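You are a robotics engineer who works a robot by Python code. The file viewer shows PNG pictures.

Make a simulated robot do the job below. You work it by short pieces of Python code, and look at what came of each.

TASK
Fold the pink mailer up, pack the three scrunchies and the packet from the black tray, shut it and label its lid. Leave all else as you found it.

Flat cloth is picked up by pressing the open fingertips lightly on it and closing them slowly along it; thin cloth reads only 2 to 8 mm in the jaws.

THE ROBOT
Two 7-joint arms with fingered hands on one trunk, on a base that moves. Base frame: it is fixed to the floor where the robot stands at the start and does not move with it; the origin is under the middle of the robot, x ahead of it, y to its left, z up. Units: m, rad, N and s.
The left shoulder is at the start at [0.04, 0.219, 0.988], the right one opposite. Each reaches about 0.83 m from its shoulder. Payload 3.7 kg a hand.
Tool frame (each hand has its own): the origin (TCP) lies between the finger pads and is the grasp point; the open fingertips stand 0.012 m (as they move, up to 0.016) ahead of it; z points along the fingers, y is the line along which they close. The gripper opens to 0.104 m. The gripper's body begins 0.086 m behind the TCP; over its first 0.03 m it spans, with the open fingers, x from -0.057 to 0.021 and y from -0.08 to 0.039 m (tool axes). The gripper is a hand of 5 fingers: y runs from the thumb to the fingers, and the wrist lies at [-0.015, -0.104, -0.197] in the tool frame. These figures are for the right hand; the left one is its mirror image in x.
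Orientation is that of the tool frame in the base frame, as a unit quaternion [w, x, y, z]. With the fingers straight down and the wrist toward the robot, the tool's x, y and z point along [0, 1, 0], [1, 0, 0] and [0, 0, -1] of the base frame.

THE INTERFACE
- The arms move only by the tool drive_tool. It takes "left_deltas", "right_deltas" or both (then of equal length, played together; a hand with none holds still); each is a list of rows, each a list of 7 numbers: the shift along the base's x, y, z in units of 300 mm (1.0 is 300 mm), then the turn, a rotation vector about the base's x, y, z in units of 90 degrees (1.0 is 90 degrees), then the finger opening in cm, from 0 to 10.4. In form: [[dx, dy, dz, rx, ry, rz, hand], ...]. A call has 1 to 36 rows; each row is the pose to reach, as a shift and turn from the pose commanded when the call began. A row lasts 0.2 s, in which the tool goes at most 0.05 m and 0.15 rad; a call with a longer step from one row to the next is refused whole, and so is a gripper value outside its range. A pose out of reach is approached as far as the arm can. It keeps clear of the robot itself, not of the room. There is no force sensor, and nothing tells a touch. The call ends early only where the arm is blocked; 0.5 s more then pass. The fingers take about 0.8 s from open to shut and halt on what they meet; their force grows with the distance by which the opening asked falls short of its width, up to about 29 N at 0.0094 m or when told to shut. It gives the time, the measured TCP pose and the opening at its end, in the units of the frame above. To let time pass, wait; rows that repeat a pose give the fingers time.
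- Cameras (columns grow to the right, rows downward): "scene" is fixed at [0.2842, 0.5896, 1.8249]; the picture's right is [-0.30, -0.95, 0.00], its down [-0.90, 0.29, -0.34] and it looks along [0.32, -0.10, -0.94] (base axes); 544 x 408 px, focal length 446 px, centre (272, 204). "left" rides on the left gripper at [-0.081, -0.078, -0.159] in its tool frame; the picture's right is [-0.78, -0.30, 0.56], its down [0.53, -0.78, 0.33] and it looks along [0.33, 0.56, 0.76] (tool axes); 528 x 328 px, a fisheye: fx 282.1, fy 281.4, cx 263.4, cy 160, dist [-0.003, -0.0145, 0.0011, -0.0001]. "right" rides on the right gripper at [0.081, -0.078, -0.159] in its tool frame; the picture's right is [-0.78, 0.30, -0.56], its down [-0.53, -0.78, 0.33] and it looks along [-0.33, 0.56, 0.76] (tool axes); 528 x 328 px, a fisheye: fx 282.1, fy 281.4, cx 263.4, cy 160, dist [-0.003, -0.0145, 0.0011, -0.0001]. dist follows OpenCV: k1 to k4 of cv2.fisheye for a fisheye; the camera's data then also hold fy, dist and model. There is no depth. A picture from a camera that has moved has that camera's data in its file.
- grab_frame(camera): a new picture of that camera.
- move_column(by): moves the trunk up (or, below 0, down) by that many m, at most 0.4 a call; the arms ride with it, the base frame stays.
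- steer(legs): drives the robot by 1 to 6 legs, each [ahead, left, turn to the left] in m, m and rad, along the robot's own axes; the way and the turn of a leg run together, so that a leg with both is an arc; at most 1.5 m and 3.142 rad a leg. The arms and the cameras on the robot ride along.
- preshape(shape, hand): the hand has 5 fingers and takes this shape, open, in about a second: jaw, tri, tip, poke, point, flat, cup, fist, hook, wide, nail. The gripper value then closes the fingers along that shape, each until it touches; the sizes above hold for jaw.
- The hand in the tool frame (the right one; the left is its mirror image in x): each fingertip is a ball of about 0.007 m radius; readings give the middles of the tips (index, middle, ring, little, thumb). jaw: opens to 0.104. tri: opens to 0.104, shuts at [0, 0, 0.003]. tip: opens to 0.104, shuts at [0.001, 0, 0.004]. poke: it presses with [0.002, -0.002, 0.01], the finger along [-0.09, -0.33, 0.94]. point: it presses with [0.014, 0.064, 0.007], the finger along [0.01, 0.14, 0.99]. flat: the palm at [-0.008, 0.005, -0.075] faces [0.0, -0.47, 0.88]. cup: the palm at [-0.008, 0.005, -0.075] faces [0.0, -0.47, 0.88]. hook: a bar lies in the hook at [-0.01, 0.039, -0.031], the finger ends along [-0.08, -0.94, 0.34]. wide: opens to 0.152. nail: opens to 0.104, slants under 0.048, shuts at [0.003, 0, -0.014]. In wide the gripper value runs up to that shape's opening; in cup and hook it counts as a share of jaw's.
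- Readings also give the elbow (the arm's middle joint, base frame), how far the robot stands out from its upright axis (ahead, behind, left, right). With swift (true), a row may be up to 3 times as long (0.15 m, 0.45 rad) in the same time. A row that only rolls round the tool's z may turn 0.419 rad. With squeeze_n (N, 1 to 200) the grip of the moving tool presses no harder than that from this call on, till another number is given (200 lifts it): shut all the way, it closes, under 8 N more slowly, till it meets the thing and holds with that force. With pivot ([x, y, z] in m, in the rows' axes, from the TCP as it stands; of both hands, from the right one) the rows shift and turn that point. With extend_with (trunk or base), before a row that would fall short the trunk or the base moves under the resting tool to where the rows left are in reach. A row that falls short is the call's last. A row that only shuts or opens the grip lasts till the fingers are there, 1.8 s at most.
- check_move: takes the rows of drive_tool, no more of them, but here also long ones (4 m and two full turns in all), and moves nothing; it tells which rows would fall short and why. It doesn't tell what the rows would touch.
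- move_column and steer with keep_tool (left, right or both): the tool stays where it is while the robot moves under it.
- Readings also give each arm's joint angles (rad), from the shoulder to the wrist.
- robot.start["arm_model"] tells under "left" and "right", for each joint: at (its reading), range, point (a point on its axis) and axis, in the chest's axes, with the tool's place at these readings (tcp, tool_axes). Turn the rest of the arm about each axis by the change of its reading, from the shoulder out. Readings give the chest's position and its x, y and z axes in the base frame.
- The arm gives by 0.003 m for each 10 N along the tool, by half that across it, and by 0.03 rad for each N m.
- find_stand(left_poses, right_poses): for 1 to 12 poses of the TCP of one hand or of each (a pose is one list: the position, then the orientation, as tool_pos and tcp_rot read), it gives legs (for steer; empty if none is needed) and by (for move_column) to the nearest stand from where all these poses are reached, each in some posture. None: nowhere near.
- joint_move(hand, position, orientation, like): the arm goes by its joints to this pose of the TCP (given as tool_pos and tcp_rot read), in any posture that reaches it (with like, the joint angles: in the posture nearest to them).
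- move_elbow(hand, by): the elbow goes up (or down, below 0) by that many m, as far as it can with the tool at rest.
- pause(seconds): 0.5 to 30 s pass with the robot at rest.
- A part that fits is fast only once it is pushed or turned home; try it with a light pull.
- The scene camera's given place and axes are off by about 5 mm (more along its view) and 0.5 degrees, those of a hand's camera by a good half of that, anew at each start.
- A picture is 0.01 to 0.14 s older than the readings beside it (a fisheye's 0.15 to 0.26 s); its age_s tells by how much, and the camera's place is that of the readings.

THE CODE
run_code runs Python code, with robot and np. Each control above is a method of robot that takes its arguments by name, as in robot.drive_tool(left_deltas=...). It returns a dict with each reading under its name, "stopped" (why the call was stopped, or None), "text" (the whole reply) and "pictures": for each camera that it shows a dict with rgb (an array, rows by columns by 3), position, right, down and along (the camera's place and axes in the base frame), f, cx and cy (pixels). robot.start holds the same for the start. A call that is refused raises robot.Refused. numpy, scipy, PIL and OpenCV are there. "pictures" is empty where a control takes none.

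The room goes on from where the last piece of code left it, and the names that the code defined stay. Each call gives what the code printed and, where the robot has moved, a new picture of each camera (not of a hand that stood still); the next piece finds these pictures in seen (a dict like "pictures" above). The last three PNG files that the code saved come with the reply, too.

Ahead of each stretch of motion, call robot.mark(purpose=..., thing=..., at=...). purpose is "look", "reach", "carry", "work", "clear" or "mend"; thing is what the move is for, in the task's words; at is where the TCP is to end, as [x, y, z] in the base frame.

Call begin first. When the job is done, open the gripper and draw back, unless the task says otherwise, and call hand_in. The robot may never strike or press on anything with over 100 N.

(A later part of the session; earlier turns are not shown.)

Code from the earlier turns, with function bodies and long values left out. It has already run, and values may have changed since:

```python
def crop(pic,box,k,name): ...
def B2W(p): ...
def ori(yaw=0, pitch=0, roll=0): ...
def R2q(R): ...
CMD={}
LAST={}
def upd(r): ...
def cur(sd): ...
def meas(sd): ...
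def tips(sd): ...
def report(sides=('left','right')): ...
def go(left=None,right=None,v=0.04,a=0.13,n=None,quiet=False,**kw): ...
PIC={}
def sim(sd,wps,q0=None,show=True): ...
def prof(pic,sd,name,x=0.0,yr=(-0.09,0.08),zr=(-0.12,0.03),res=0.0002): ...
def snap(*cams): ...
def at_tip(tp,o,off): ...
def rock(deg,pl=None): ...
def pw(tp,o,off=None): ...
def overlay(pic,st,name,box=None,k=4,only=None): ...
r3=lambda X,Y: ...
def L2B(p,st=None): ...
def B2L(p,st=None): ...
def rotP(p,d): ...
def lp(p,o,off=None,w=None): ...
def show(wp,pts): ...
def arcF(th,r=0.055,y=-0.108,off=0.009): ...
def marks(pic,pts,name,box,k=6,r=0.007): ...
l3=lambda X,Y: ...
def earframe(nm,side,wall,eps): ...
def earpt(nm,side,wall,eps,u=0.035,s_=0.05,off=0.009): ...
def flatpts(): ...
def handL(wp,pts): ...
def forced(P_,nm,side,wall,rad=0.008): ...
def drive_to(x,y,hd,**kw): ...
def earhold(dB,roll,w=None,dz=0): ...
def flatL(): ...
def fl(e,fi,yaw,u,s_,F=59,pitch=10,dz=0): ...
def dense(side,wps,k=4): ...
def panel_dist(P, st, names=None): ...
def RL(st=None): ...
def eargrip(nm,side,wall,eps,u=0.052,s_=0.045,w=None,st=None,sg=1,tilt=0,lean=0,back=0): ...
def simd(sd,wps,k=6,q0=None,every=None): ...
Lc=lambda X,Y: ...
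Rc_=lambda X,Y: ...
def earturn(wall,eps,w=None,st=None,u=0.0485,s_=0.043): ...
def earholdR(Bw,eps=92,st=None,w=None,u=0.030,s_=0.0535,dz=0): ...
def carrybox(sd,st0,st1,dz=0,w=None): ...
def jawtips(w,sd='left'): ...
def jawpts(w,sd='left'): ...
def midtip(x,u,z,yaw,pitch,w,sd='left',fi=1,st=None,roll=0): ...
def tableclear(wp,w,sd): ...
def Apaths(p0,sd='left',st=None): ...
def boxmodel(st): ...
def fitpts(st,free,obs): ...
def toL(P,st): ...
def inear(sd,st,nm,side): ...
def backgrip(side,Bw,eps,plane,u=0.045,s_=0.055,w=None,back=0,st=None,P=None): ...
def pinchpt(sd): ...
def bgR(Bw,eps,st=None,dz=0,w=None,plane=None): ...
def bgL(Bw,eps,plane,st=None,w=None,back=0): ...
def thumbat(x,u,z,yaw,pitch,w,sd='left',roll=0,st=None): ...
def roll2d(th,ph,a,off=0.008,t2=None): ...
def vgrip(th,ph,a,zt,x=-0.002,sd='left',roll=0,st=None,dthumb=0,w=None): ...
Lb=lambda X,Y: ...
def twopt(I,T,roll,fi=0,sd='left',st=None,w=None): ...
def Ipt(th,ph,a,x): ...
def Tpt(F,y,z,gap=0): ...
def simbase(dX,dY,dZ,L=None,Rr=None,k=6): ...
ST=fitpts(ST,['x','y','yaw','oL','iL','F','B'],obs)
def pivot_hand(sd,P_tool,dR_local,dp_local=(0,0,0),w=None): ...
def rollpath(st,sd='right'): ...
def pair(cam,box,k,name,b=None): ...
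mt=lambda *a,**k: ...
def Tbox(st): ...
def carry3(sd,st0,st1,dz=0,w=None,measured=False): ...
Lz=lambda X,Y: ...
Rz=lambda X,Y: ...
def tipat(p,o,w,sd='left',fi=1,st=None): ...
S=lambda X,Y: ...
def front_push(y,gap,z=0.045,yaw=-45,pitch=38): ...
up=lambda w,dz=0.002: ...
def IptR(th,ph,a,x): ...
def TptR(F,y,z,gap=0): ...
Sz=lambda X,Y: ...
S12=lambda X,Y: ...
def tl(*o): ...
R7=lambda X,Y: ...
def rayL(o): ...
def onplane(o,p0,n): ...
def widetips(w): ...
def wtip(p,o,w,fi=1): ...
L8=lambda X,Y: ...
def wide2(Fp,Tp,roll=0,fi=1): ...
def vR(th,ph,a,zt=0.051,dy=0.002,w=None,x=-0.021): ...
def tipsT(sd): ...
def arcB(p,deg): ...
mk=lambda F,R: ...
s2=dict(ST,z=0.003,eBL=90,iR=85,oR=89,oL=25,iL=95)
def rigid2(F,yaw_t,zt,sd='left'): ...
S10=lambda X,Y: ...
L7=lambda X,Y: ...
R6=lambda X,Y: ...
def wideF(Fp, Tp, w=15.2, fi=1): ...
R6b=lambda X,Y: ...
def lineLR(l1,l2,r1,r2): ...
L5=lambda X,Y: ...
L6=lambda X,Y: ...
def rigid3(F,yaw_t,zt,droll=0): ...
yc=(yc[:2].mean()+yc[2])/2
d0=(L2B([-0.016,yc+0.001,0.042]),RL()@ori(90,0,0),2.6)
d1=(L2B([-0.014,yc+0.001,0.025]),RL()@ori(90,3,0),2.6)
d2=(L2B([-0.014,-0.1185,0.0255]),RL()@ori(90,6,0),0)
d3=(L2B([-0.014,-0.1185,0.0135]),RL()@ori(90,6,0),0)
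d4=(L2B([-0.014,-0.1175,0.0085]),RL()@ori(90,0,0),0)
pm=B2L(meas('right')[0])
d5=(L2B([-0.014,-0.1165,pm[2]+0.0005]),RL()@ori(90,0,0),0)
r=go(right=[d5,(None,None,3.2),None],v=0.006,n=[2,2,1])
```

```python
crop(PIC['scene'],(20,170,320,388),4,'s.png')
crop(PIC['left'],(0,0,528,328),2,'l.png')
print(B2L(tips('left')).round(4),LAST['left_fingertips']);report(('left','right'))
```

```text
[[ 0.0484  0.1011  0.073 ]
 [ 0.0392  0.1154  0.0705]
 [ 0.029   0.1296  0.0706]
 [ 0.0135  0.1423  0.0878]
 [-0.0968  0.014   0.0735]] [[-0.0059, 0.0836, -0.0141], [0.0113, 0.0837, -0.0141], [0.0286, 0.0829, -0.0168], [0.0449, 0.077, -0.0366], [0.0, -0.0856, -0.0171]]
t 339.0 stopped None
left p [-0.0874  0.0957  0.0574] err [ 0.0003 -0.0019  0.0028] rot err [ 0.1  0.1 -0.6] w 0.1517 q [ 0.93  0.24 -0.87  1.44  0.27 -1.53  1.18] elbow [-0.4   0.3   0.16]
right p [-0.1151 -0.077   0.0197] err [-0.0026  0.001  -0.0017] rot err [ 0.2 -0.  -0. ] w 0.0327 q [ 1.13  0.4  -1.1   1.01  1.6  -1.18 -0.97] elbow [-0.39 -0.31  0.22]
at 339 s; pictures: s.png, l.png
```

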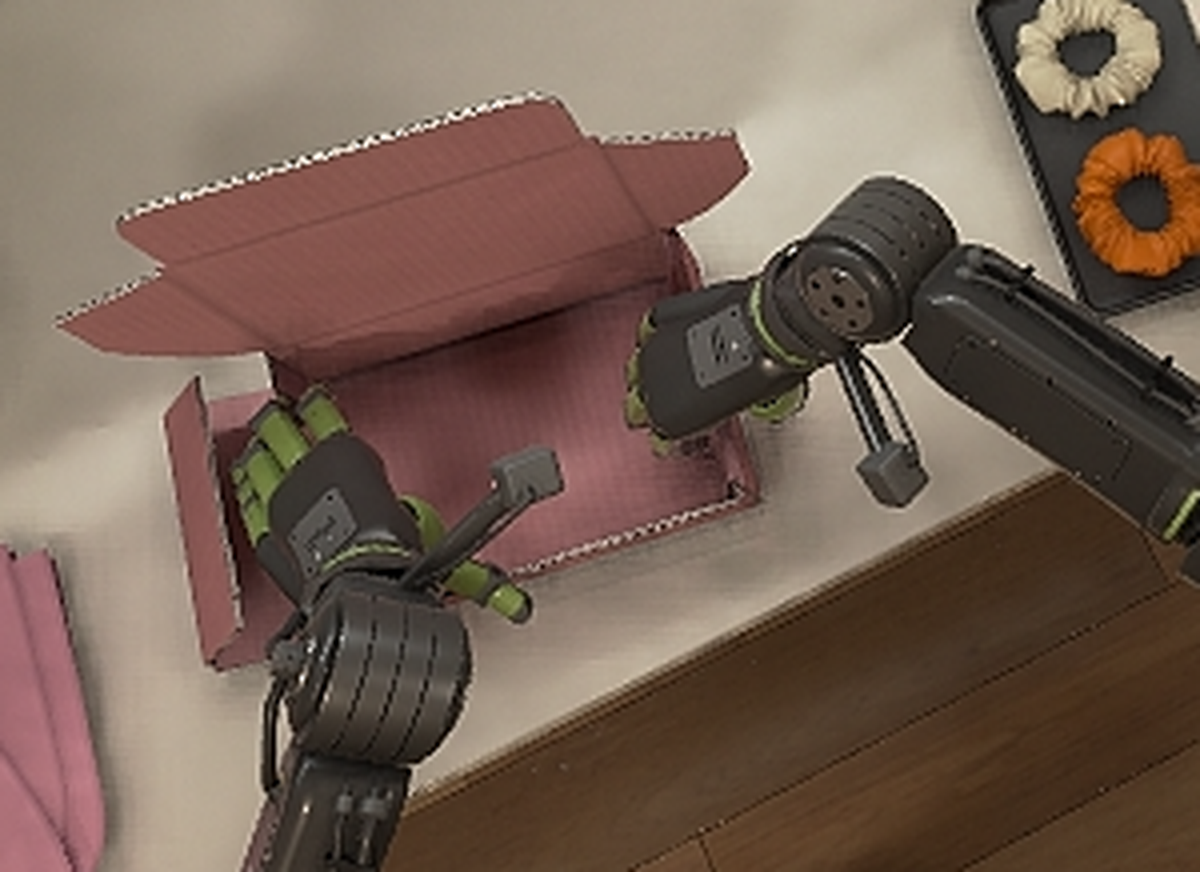

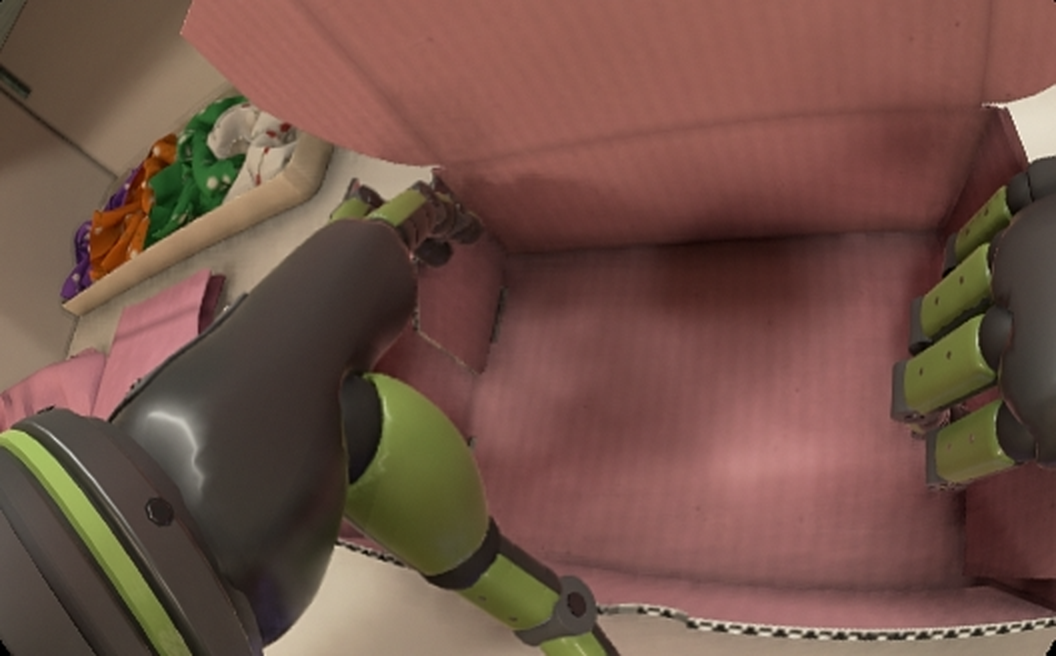

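```python
obs=[S(163,265)+('lid',2),S(590,138)+('lid',3),S(266,352)+('B',2),S(760,503)+('base',0),Lc(505,254)+('base',2),Lc(440,170)+('B',2),Rc_(384,372)+('base',0),Rc_(472,262)+('F',3),Rc_(497,283)+('oR',3),Lc(965,574)+('iR',3),Lc(1000,105)+('B',3),Rc_(720,178)+('base',2)]
s4=fitpts(dict(s2,B=86,F=86,iR=165,oR=83),['x','y','yaw','B','F','oR','iR'],obs)
overlay(PIC['left'],s4,'l.png',None,2,only=('base','B','F','lid','eBL','iR','oR'))
overlay(PIC['right'],s4,'r.png',None,2,only=('base','B','F','oR','iR'))
```

```text
{'x': -0.0676, 'y': 0.0373, 'yaw': -8.94, 'B': 87.5737, 'F': 84.4243, 'oR': 90.5245, 'iR': 172.4873} res [ 0.7  0.9  2.   0.4  1.  -0.8  1.1  0.2 -0.5 -0.1 -3.8 -2.2 -0.8 -0.7 -0.3  0.6  0.1  0.   0.   0.5 -1.7 -1.1 -1.2  2.6]
at 339 s; pictures: l.png, r.png
```

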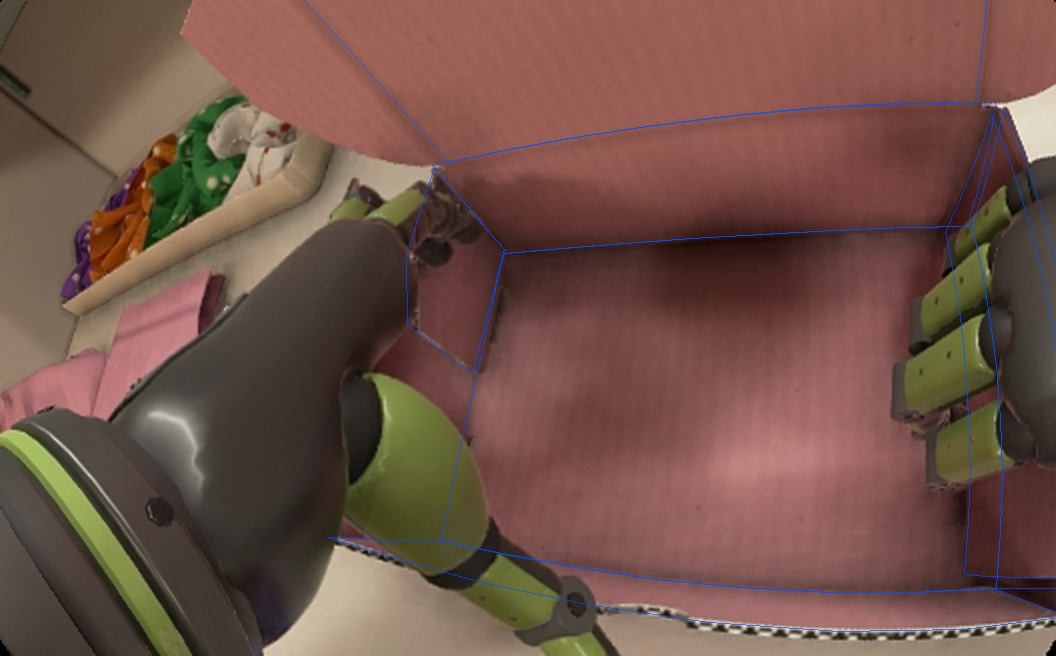

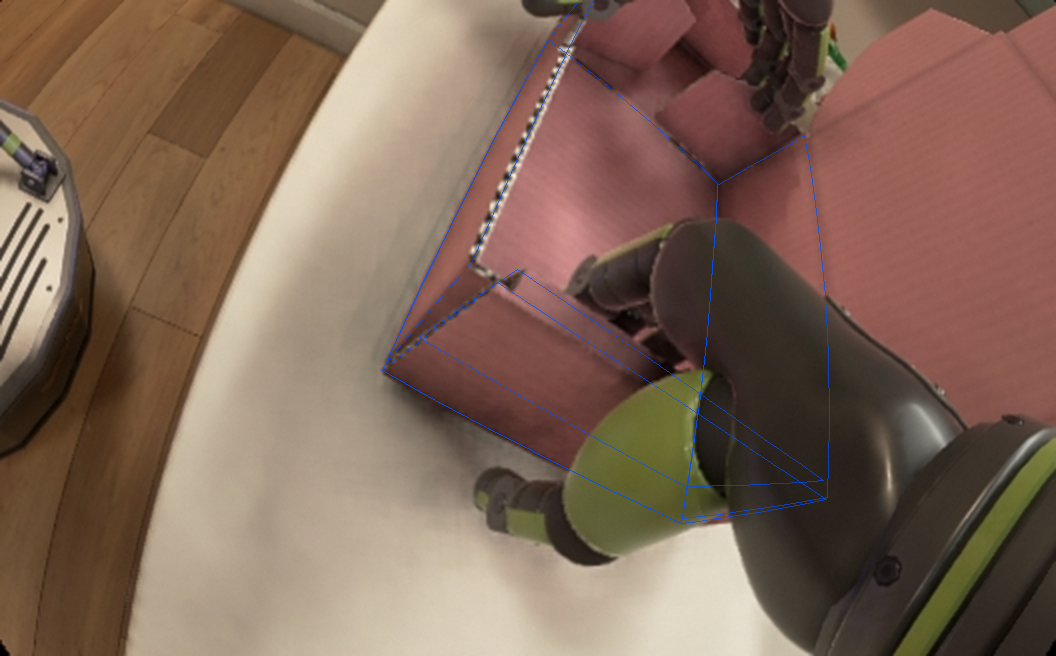

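```python
ST.update(x=s4['x'],y=s4['y'],yaw=s4['yaw'],B=87.6,F=84.4);s2.update(x=ST['x'],y=ST['y'],yaw=ST['yaw'])
H=handL(cur('left'),tipsT('left'));print(H.round(4),B2L(tips('left')).round(4),B2L(tips('right')).round(4))
d=H[1]-H[4];y0=np.degrees(np.arctan2(d[1],d[0]));print(y0)
wl=rigid2(H[1]+[-0.001,0.002,-0.002],y0+1.5,0.0655)
print(handL(wl,tipsT('left'))[[1,4]].round(4).tolist())
e0=(L2B([-0.014,-0.120,0.023]),RL()@ori(90,3,0),3.2)
e1=(L2B([-0.014,-0.120,0.023]),RL()@ori(90,3,0),0)
print(B2L(cur('right')[0]))
robot.mark(purpose='mend',thing='right inner wall of the pink mailer: shut it again',at=list(map(float,B2W(e1[0]))))
r=go(left=[wl,wl,wl,wl],right=[cur('right'),e0,e1,e1],v=0.008,n=[2,2,2,2],squeeze_n=4)
print(B2L(tips('left')).round(4),B2L(tips('right')).round(4))
snap('scene','left','right')
overlay(PIC['scene'],dict(s2,B=88,F=88),'s.png',(20,170,320,388),4,only=('base','B','F','lid','tuck'))
overlay(PIC['left'],dict(s2,B=88,F=88),'l.png',None,2,only=('base','B','F','iR','oR'))
overlay(PIC['right'],dict(s2,B=88,F=88),'r.png',None,2,only=('base','B','F','oR','iR'))
```

```text
[[ 0.0441  0.0964  0.0703]
 [ 0.0354  0.1111  0.0678]
 [ 0.0257  0.1256  0.0679]
 [ 0.0106  0.1388  0.085 ]
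 [-0.1039  0.0142  0.0706]] [[ 0.0451  0.0939  0.073 ]
 [ 0.0366  0.1086  0.0705]
 [ 0.0269  0.1233  0.0706]
 [ 0.012   0.1365  0.0878]
 [-0.1037  0.0131  0.0735]] [[-0.034  -0.0977  0.016 ]
 [-0.0168 -0.0967  0.0164]
 [-0.001  -0.0971  0.0192]
 [ 0.0148 -0.0975  0.0331]
 [-0.0301 -0.1443  0.0164]]
34.820954518189595
[[0.0344, 0.1131, 0.0658], [-0.1023, 0.0125, 0.0655]]
[-0.0264 -0.1208  0.0214]
>> left joints allow a turn about the tool's z of: [2.269, -1.222]
>> right joints allow a turn about the tool's z of: [3.142, -0.349]
t 343.3 stopped None
left p [-0.087   0.0957  0.0577] err [-0.     -0.0023  0.0066] rot err [-0.2  0.5 -0.5] w 0.1517 q [ 0.93  0.23 -0.87  1.44  0.25 -1.54  1.21] elbow [-0.4   0.29  0.16]
right p [-0.1026 -0.0771  0.0217] err [-0.0025  0.0019 -0.0013] rot err [ 0.   0.2 -0. ] w 0.0179 q [ 1.14  0.35 -1.06  0.88  1.66 -1.21 -1.11] elbow [-0.38 -0.29  0.22]
[[ 0.0443  0.0959  0.0741]
 [ 0.0355  0.1093  0.0715]
 [ 0.0274  0.1237  0.0726]
 [ 0.0099  0.1375  0.0888]
 [-0.1022  0.011   0.073 ]] [[-0.0228 -0.1046  0.0186]
 [-0.0057 -0.1009  0.0189]
 [ 0.0115 -0.0981  0.0231]
 [ 0.0264 -0.104   0.0332]
 [-0.0179 -0.1298  0.0197]]
at 343 s; pictures: scene, right, s.png, l.png, r.png
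```

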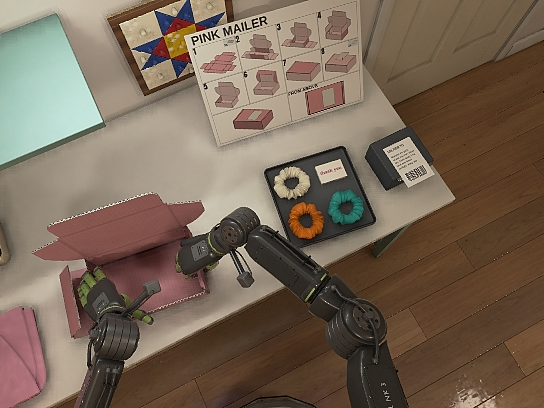

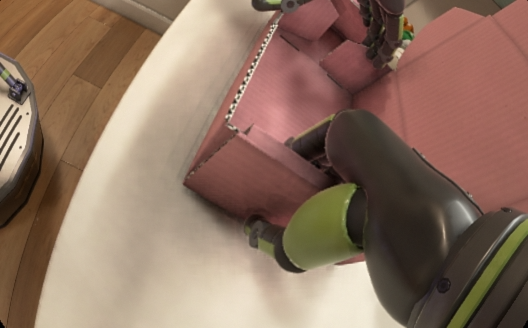

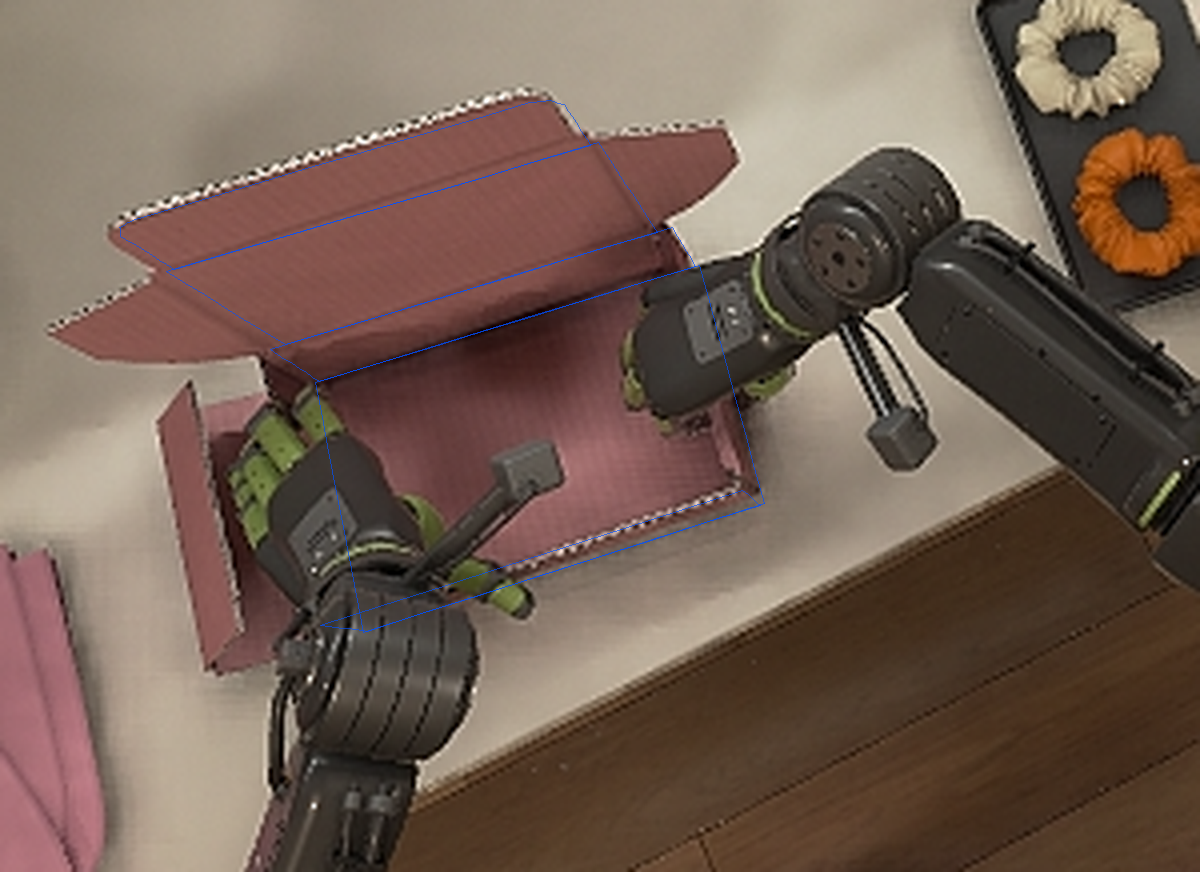

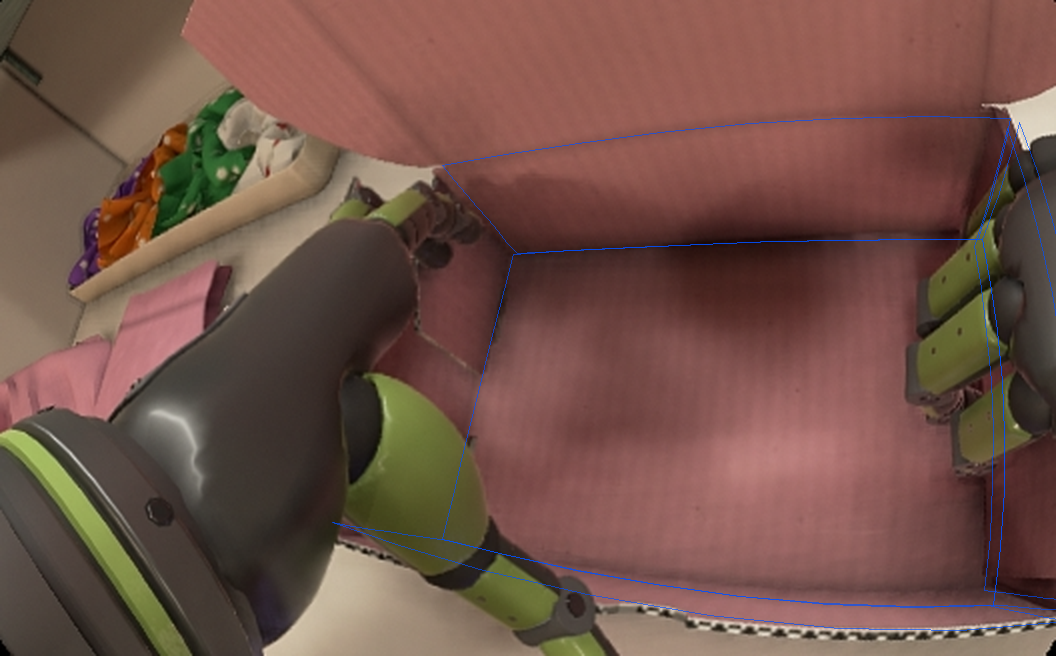

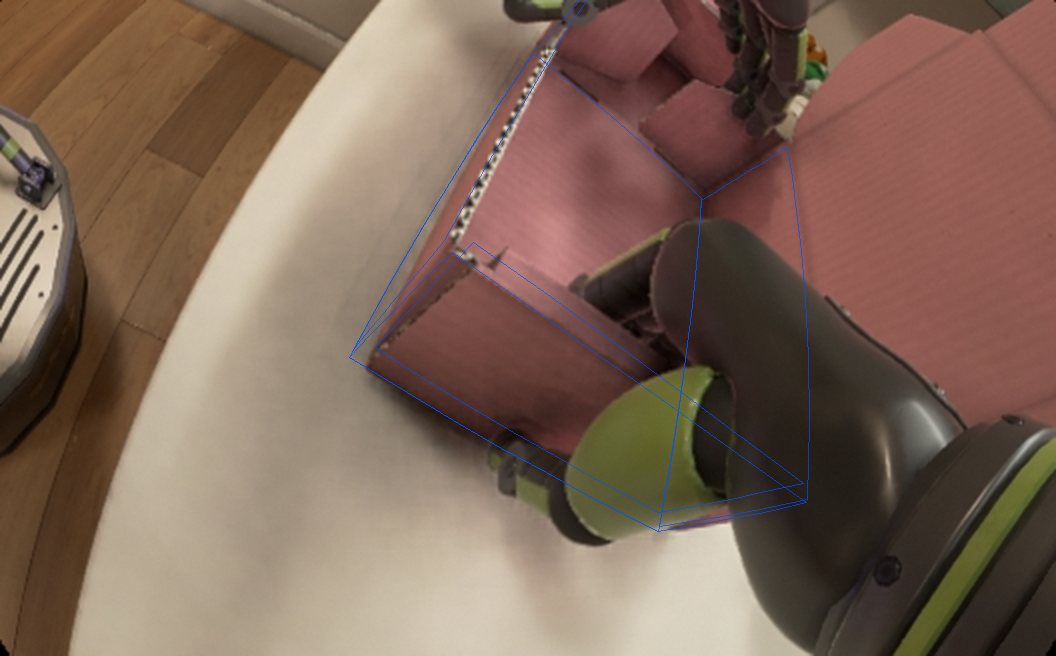

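```python
obs=[S(157,271)+('lid',2),S(580,133)+('lid',3),S(261,357)+('B',2),S(755,500)+('base',0),Lc(510,255)+('base',2),Lc(438,170)+('B',2),Rc_(365,368)+('base',0),Rc_(453,245)+('F',3),Rc_(477,266)+('oR',3),Lc(985,576)+('iR',3),Lc(1000,108)+('B',3),Rc_(704,194)+('base',2)]
s5=fitpts(dict(s2,B=88,F=85,iR=178,oR=90),['x','y','yaw','B','F','oR','iR','rx','z'],obs)
s4=fitpts(dict(s2,B=88,F=85,iR=178,oR=90),['x','y','yaw','B','F','oR','iR'],obs)
```

```text
{'x': -0.0643, 'y': 0.0381, 'yaw': -7.5296, 'B': 88.0868, 'F': 84.9497, 'oR': 90.0339, 'iR': 179.0339, 'rx': -0.4098, 'z': 0.0029} res [-0.1  1.   1.6  0.6  0.8 -1.3  1.8 -1.6 -0.5  0.1 -0.4 -0.9 -0.4 -0.6 -0.1  0.1 -1.  -0.4 -0.1 -0.8 -1.1 -1.6 -1.3  1.1]
{'x': -0.0641, 'y': 0.0387, 'yaw': -7.5471, 'B': 88.1314, 'F': 84.9885, 'oR': 90.4351, 'iR': 179.766} res [ 0.3  0.7  2.1  0.6  0.6 -1.4  1.6 -1.5 -1.3 -0.4 -0.9 -1.5 -0.2 -0.9 -0.5  0.9 -1.3 -0.5 -0.1 -1.  -1.4 -0.9 -0.7  0.6]
at 343 s; pictures: none, as the robot has not moved
```

```python
c=cur('right')
e2=(c[0]+RL()@[-0.0095,0.0,0.0],c[1],0)
r=go(right=[e2],v=0.004)
snap('scene','left','right')
overlay(PIC['scene'],dict(s2,B=88,F=88),'s.png',(20,170,320,388),4,only=('base','B','F','lid','tuck'))
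overlay(PIC['left'],dict(s2,B=88,F=88),'l.png',None,2,only=('base','B','F','iR','oR'))
overlay(PIC['right'],dict(s2,B=88,F=88),'r.png',None,2,only=('base','B','F','oR','iR'))
print(B2L(tips('left')).round(4),B2L(tips('right')).round(4))
```

```text
>> right joints allow a turn about the tool's z of: [3.142, -0.349]
t 344.4 stopped None
right p [-0.1109 -0.0758  0.0235] err [-0.0014  0.0018  0.0005] rot err [-0.   0.1 -0. ] w 0.0179 q [ 1.13  0.38 -1.06  0.95  1.65 -1.2  -1.08] elbow [-0.38 -0.3   0.22]
[[ 0.0441  0.0958  0.0745]
 [ 0.0347  0.1089  0.0712]
 [ 0.026   0.1235  0.0727]
 [ 0.0097  0.1374  0.0892]
 [-0.1023  0.0107  0.073 ]] [[-0.0315 -0.1055  0.0199]
 [-0.0141 -0.1009  0.0207]
 [ 0.0031 -0.098   0.0249]
 [ 0.0179 -0.104   0.0351]
 [-0.0263 -0.1298  0.0215]]
at 345 s; pictures: scene, right, s.png, l.png, r.png
```

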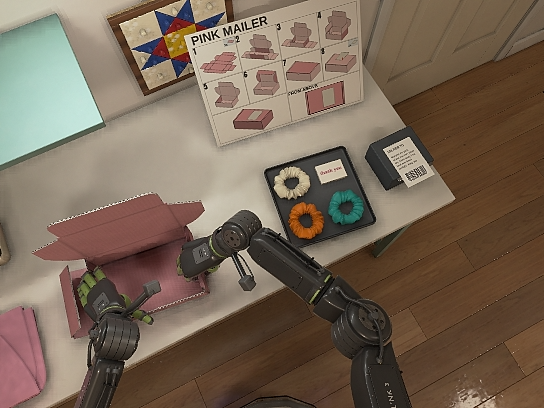

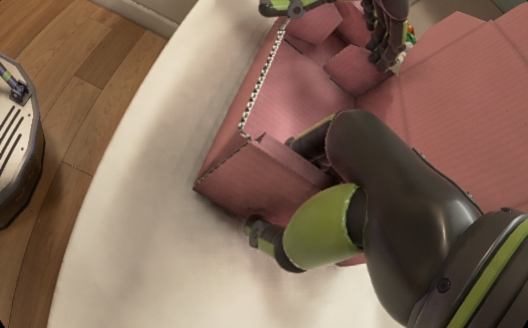

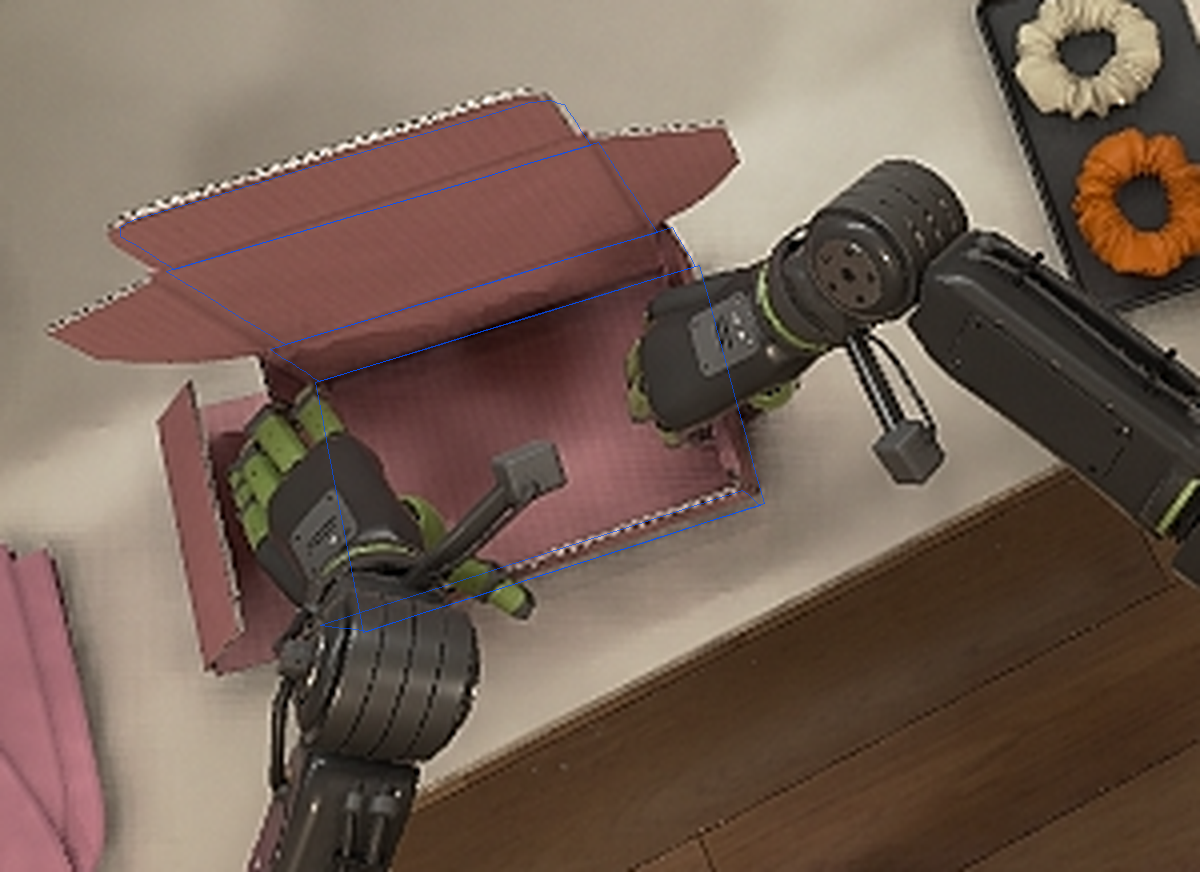

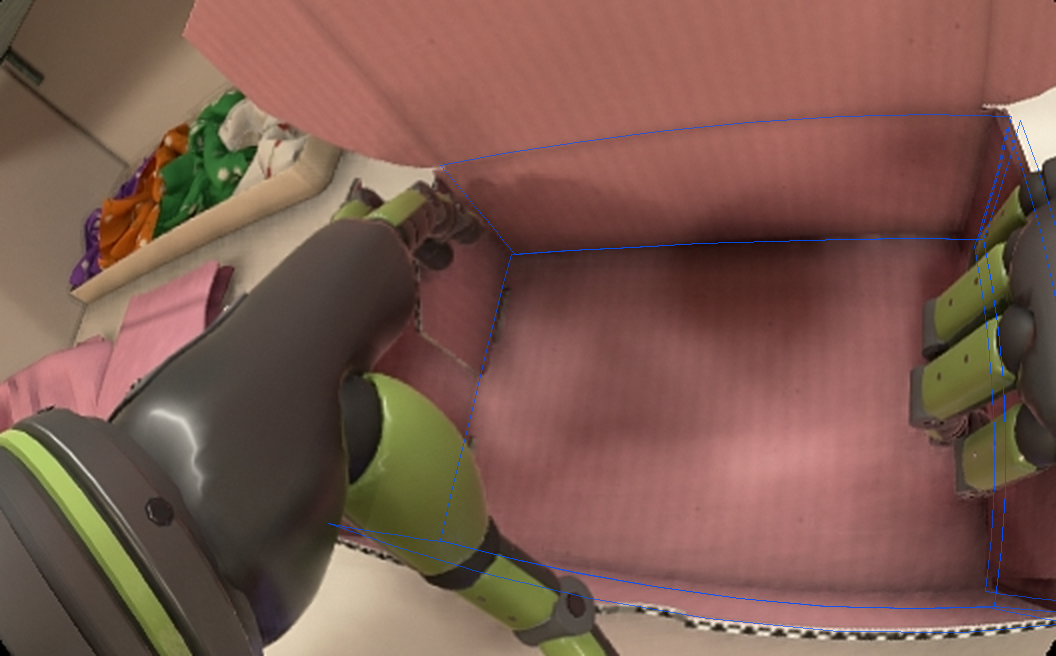

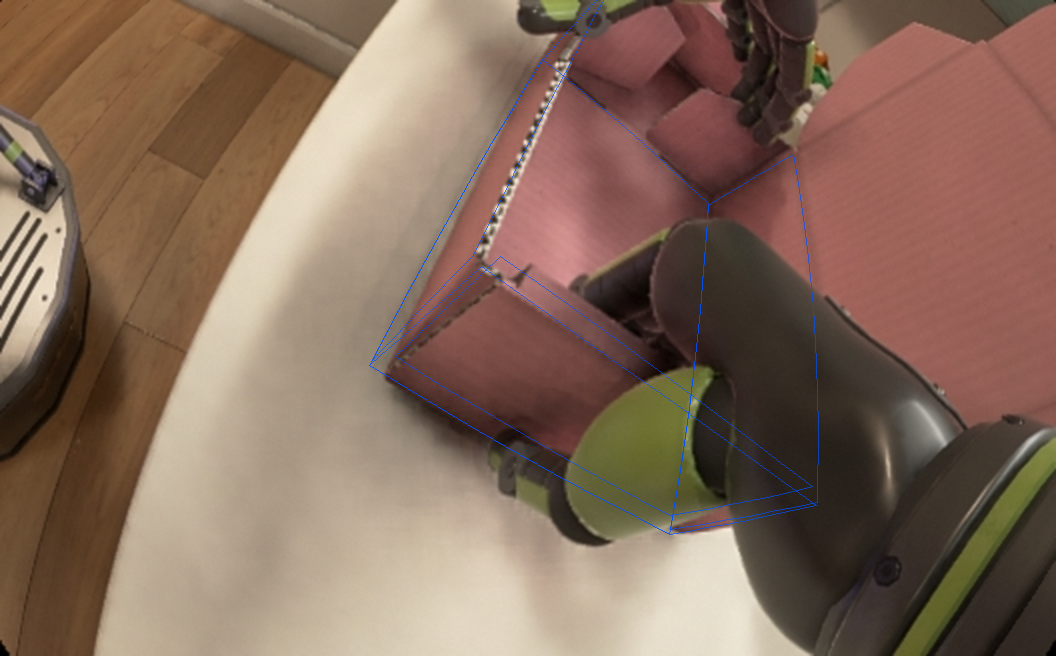

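```python
ST.update(x=s4['x'],y=s4['y'],yaw=s4['yaw'],B=88,F=85);s2.update(x=ST['x'],y=ST['y'],yaw=ST['yaw'])
H=handL(cur('left'),tipsT('left'));d=H[1]-H[4];y0=np.degrees(np.arctan2(d[1],d[0]));print(H[[1,4]].round(4),y0)
wl=rigid2(H[1],y0+3.3,0.067)
print(handL(wl,tipsT('left'))[[1,4]].round(4).tolist())
e1=(L2B([-0.018,-0.1195,0.023]),RL()@ori(90,3,0),0)
r=go(left=[wl],right=[e1],v=0.008,n=[3])
print(B2L(tips('left')).round(4),B2L(tips('right')).round(4))
snap('scene','left','right')
overlay(PIC['scene'],dict(s2,B=88,F=88),'s.png',(20,170,320,388),4,only=('base','B','F','lid','tuck'))
overlay(PIC['left'],dict(s2,B=88,F=88),'l.png',None,2,only=('base','B','F','iR','oR'))
overlay(PIC['right'],dict(s2,B=88,F=88),'r.png',None,2,only=('base','B','F','oR','iR'))
```

```text
[[ 0.0334  0.109   0.065 ]
 [-0.1053  0.0132  0.0655]] 34.63793505445297
[[0.0334, 0.109, 0.065], [-0.0995, 0.0054, 0.067]]
>> left joints allow a turn about the tool's z of: [2.269, -1.222]
>> right joints allow a turn about the tool's z of: [2.967, -0.175]
t 348.1 stopped None
left p [-0.0843  0.0935  0.0581] err [ 0.0001 -0.0004  0.0063] rot err [ 0.2  0.3 -0.5] w 0.1513 q [ 0.94  0.2  -0.87  1.4   0.22 -1.57  1.25] elbow [-0.4   0.28  0.16]
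right p [-0.0997 -0.0759  0.0223] err [-0.002   0.0015 -0.0007] rot err [ 0.1  0.2 -0.1] w 0.0179 q [ 1.16  0.33 -1.05  0.82  1.67 -1.24 -1.17] elbow [-0.37 -0.29  0.23]
[[ 0.044   0.0952  0.0743]
 [ 0.0341  0.108   0.0711]
 [ 0.0249  0.1241  0.0736]
 [ 0.0083  0.1357  0.0893]
 [-0.0992  0.008   0.0728]] [[-0.0268 -0.1067  0.0197]
 [-0.0091 -0.1007  0.0195]
 [ 0.0081 -0.0979  0.0237]
 [ 0.0215 -0.1045  0.0352]
 [-0.0213 -0.1296  0.0203]]
at 348 s; pictures: scene, right, left, s.png, l.png, r.png
```

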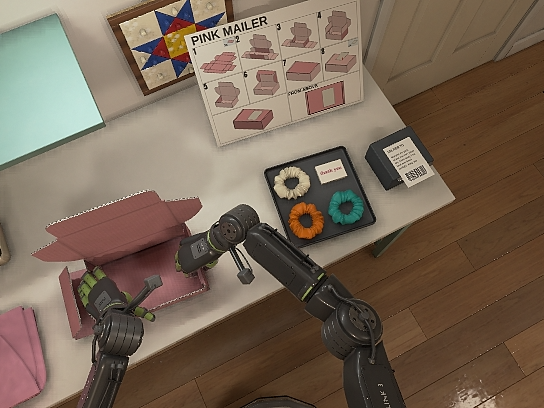

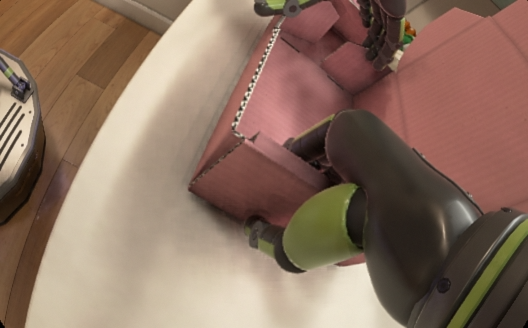

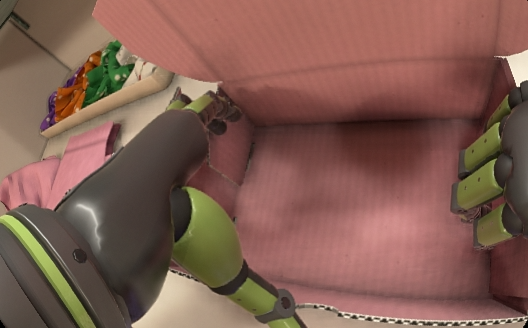

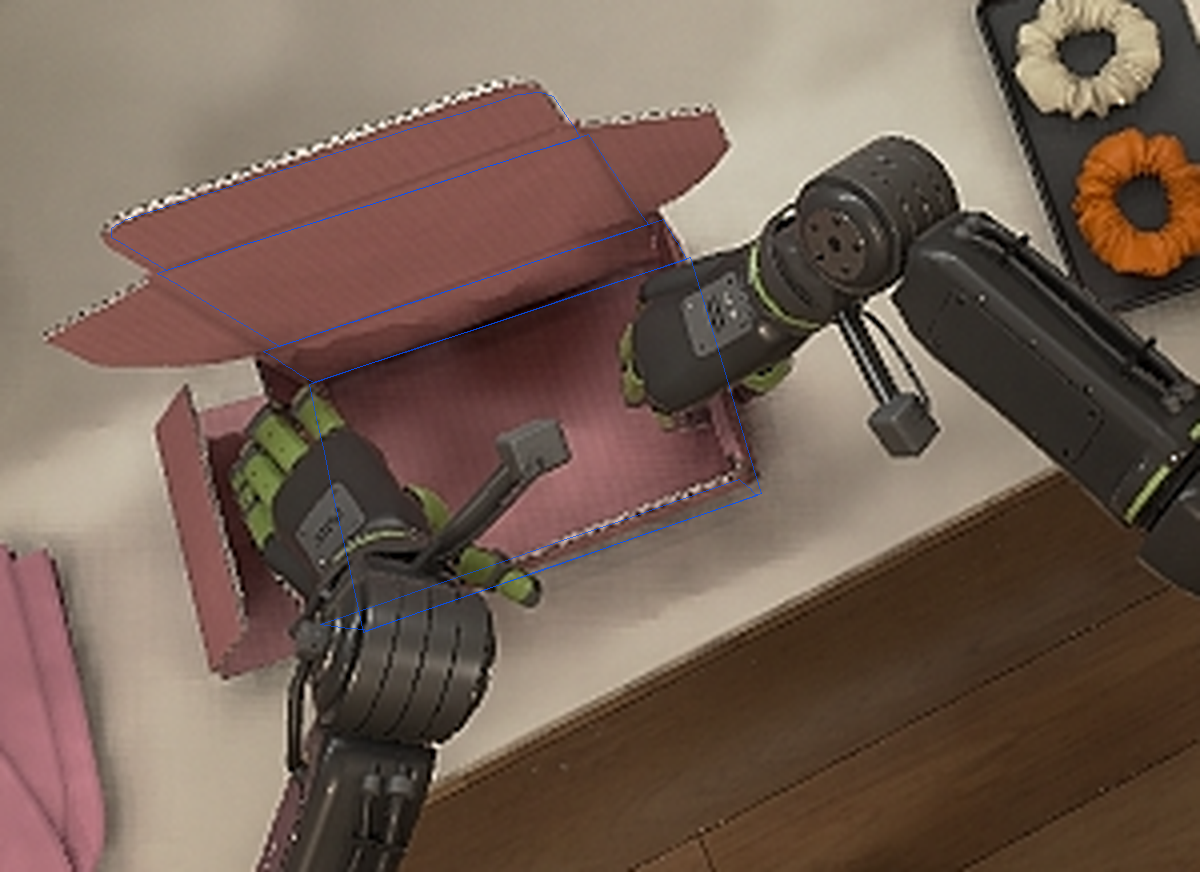

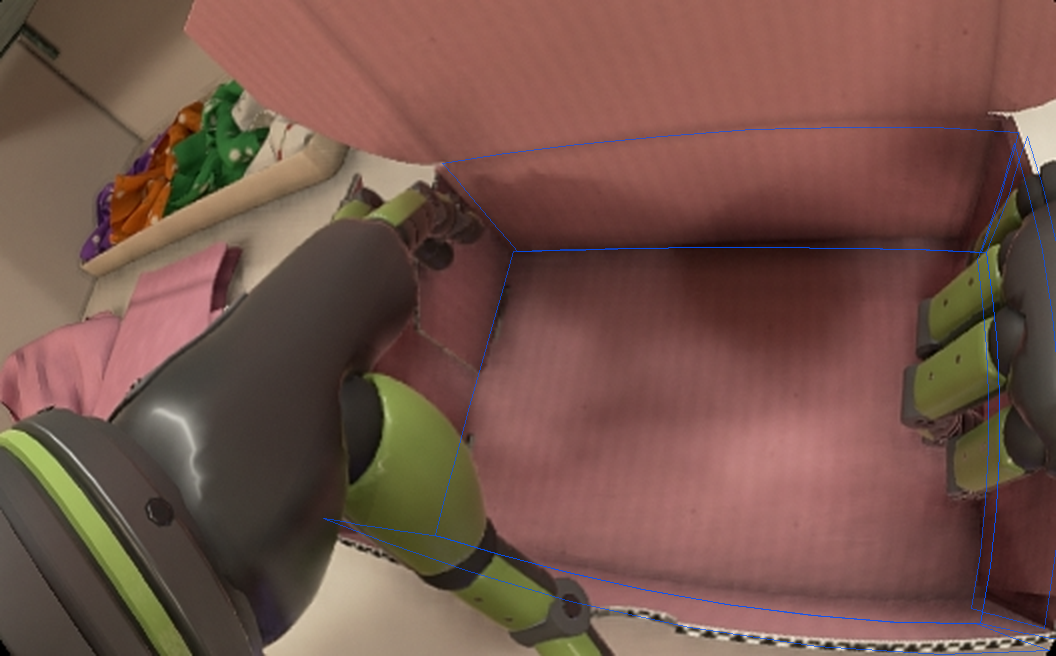

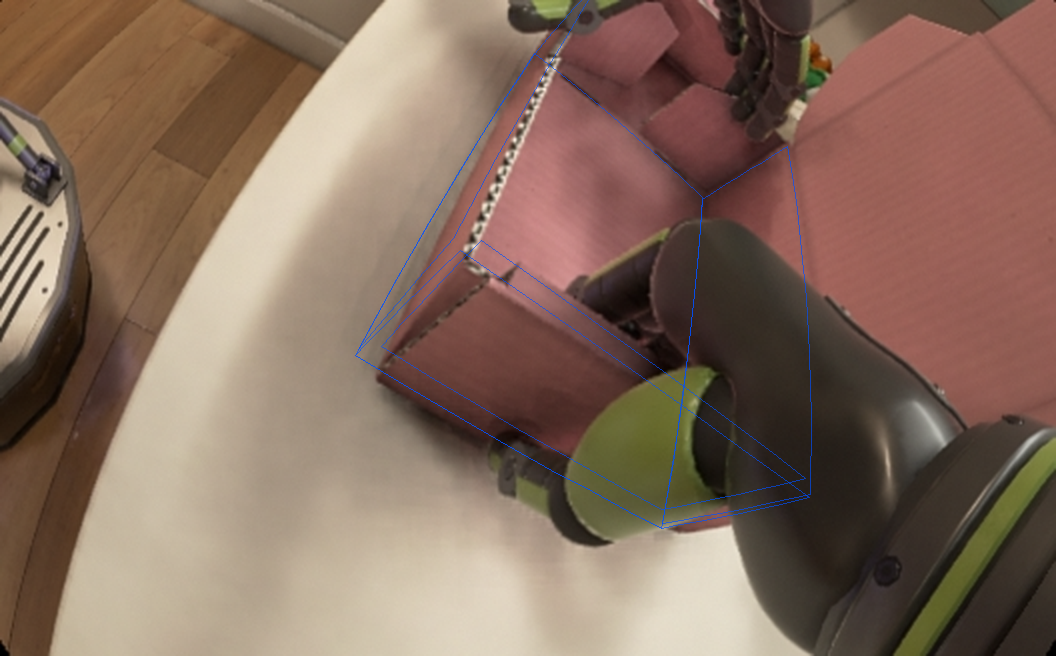

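```python
obs=[S(152,277)+('lid',2),S(572,125)+('lid',3),S(257,360)+('B',2),S(753,486)+('base',0),Lc(510,252)+('base',2),Lc(438,168)+('B',2),Rc_(375,378)+('base',0),Rc_(464,260)+('F',3),Rc_(488,278)+('oR',3),Lc(981,592)+('iR',3),Lc(1005,116)+('B',3),Rc_(706,196)+('base',2)]
s4=fitpts(dict(s2,B=88,F=85,iR=178,oR=90),['x','y','yaw','B','F','oR','iR'],obs)
ST.update(x=s4['x'],y=s4['y'],yaw=s4['yaw']);s2.update(x=ST['x'],y=ST['y'],yaw=ST['yaw'])
e1=(L2B([-0.020,-0.120,0.0205]),RL()@ori(90,3,0),0)
robot.mark(purpose='work',thing='right inner wall of the pink mailer: squeeze it against the ears',at=list(map(float,B2W(e1[0]))))
r=go(right=[e1,None],n=[2,2],squeeze_n=200)
print(B2L(tips('right')).round(4))
H=handL(cur('left'),tipsT('left'));d=H[1]-H[4];y0=np.degrees(np.arctan2(d[1],d[0]));print(H[[1,4]].round(4),y0)
Wl=[rigid2(H[1]+[0,0.001,0.005],y0-8,0.076),rigid2(H[1]+[0,0.002,0.012],y0-20,0.080),rigid2(H[1]+[-0.002,-0.002,0.045],y0-28,0.105)]
for w in Wl: print(handL(w,tipsT('left'))[[1,4]].round(4).tolist())
hov=(L2B([-0.07,0.03,0.16]),RL()@ori(-20,25,0),10.4)
simd('left',Wl+[hov])
```

```text
{'x': -0.0599, 'y': 0.0381, 'yaw': -5.3626, 'B': 88.5142, 'F': 84.9101, 'oR': 90.4372, 'iR': 179.7221} res [ 0.2  0.4  1.8  0.1  0.4 -1.4  2.2 -2.  -0.6  0.3 -0.4 -1.  -0.7 -1.3  0.1 -0.2 -0.3 -0.1 -0.1 -3.2  0.4 -0.4 -1.9 -0.8]
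>> right joints allow a turn about the tool's z of: [2.967, -0.175]
t 349.5 stopped None
right p [-0.0914 -0.0785  0.0204] err [-0.0004  0.001  -0.0001] rot err [ 0.1 -0.   0.3] w 0.0107 q [ 1.18  0.28 -1.04  0.69  1.69 -1.28 -1.27] elbow [-0.37 -0.27  0.24]
[[-0.0279 -0.1078  0.0167]
 [-0.0095 -0.1058  0.0194]
 [ 0.0062 -0.1059  0.022 ]
 [ 0.0217 -0.1057  0.0332]
 [-0.0218 -0.1261  0.0195]]
[[ 0.0333  0.1078  0.065 ]
 [-0.1021  0.009   0.067 ]] 36.12091183171119
[[0.0333, 0.1088, 0.07], [-0.1144, 0.0299, 0.076]]
[[0.0333, 0.1098, 0.077], [-0.1277, 0.0633, 0.08]]
[[0.0313, 0.1058, 0.11], [-0.1346, 0.0822, 0.105]]
left [-0.091  0.105  0.059] [ 0.91  0.28 -0.84  1.48  0.32 -1.51  1.13] e 0.0 elb [-0.4   0.31  0.16] wr [-0.2   0.11  0.25]
left [-0.097  0.122  0.064] [ 0.89  0.39 -0.82  1.55  0.46 -1.4   0.93] e 0.0 elb [-0.42  0.34  0.17] wr [-0.21  0.15  0.26]
left [-0.101  0.13   0.093] [ 0.91  0.46 -0.79  1.62  0.56 -1.36  0.79] e 0.0 elb [-0.42  0.36  0.18] wr [-0.22  0.18  0.28]
left [-0.127  0.075  0.16 ] [ 0.88  0.54 -0.83  1.91  0.49 -1.1   0.6 ] e 0.0 elb [-0.43  0.39  0.18] wr [-0.28  0.16  0.29]
at 350 s; pictures: scene, right
```

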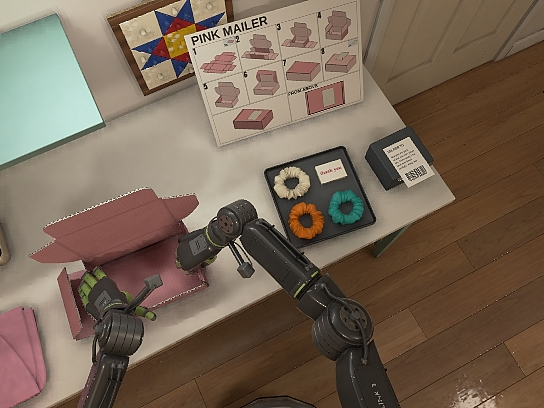

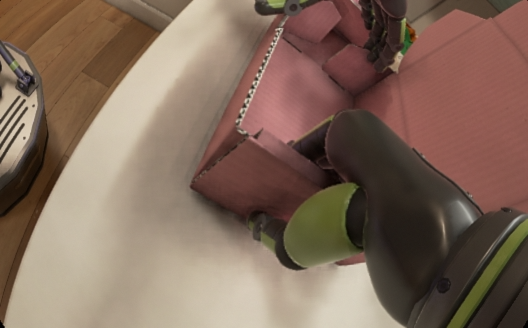

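```python
c=cur('right');e3=(c[0]+np.array([0,0,-0.004]),c[1],0)
hov=(L2B([-0.085,0.0,0.155]),RL()@ori(-25,28,0),15.2)
robot.mark(purpose='reach',thing='top of the right inner wall of the pink mailer',at=list(map(float,B2W(hov[0]))))
r=go(left=Wl+[(L2B([-0.06,0.08,0.145]),RL()@ori(-3,12,0),15.2),hov],right=[e3],v=[0.012,0.015,0.025,0.035,0.04],a=0.12)
r=robot.preshape(shape='poke',hand='left');upd(r);print(LAST['left_fingertips'],LAST['left_width'],LAST['left_shape'])
CMD['left'][2]=min(10.4,LAST['left_width']*100)
snap('scene','left','right')
overlay(PIC['scene'],dict(s2,B=88,F=85),'s.png',(20,170,320,388),4,only=('base','B','F','lid','tuck'))
overlay(PIC['left'],dict(s2,B=88,F=85),'l.png',None,2,only=('base','B','F','iR','oR'))
overlay(PIC['right'],dict(s2,B=88,F=85),'r.png',None,2,only=('base','B','F','oR','iR'))
```

```text
>> left joints allow a turn about the tool's z of: [3.491, -1.571]
>> right joints allow a turn about the tool's z of: [2.443, -0.175]
t 352.4 stopped None
left p [-0.1468  0.0449  0.1549] err [-0.0022 -0.0012 -0.0001] rot err [ 0.1 -0.1 -0. ] w 0.1518 q [ 0.86  0.53 -0.89  1.95  0.45 -1.02  0.61] elbow [-0.44  0.39  0.17]
right p [-0.0911 -0.0781  0.0213] err [-0.0001  0.0014  0.0048] rot err [ 0.2 -0.1  0.2] w 0.0102 q [ 1.18  0.28 -1.04  0.7   1.69 -1.27 -1.27] elbow [-0.37 -0.27  0.23]
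[[-0.0025, 0.0054, 0.0036], [0.0088, -0.0042, -0.0422], [0.0246, -0.0069, -0.0489], [0.0379, -0.0087, -0.0554], [-0.013, 0.0012, -0.037]] 0.0001 poke
at 354 s; pictures: scene, left, s.png, l.png, r.png
```

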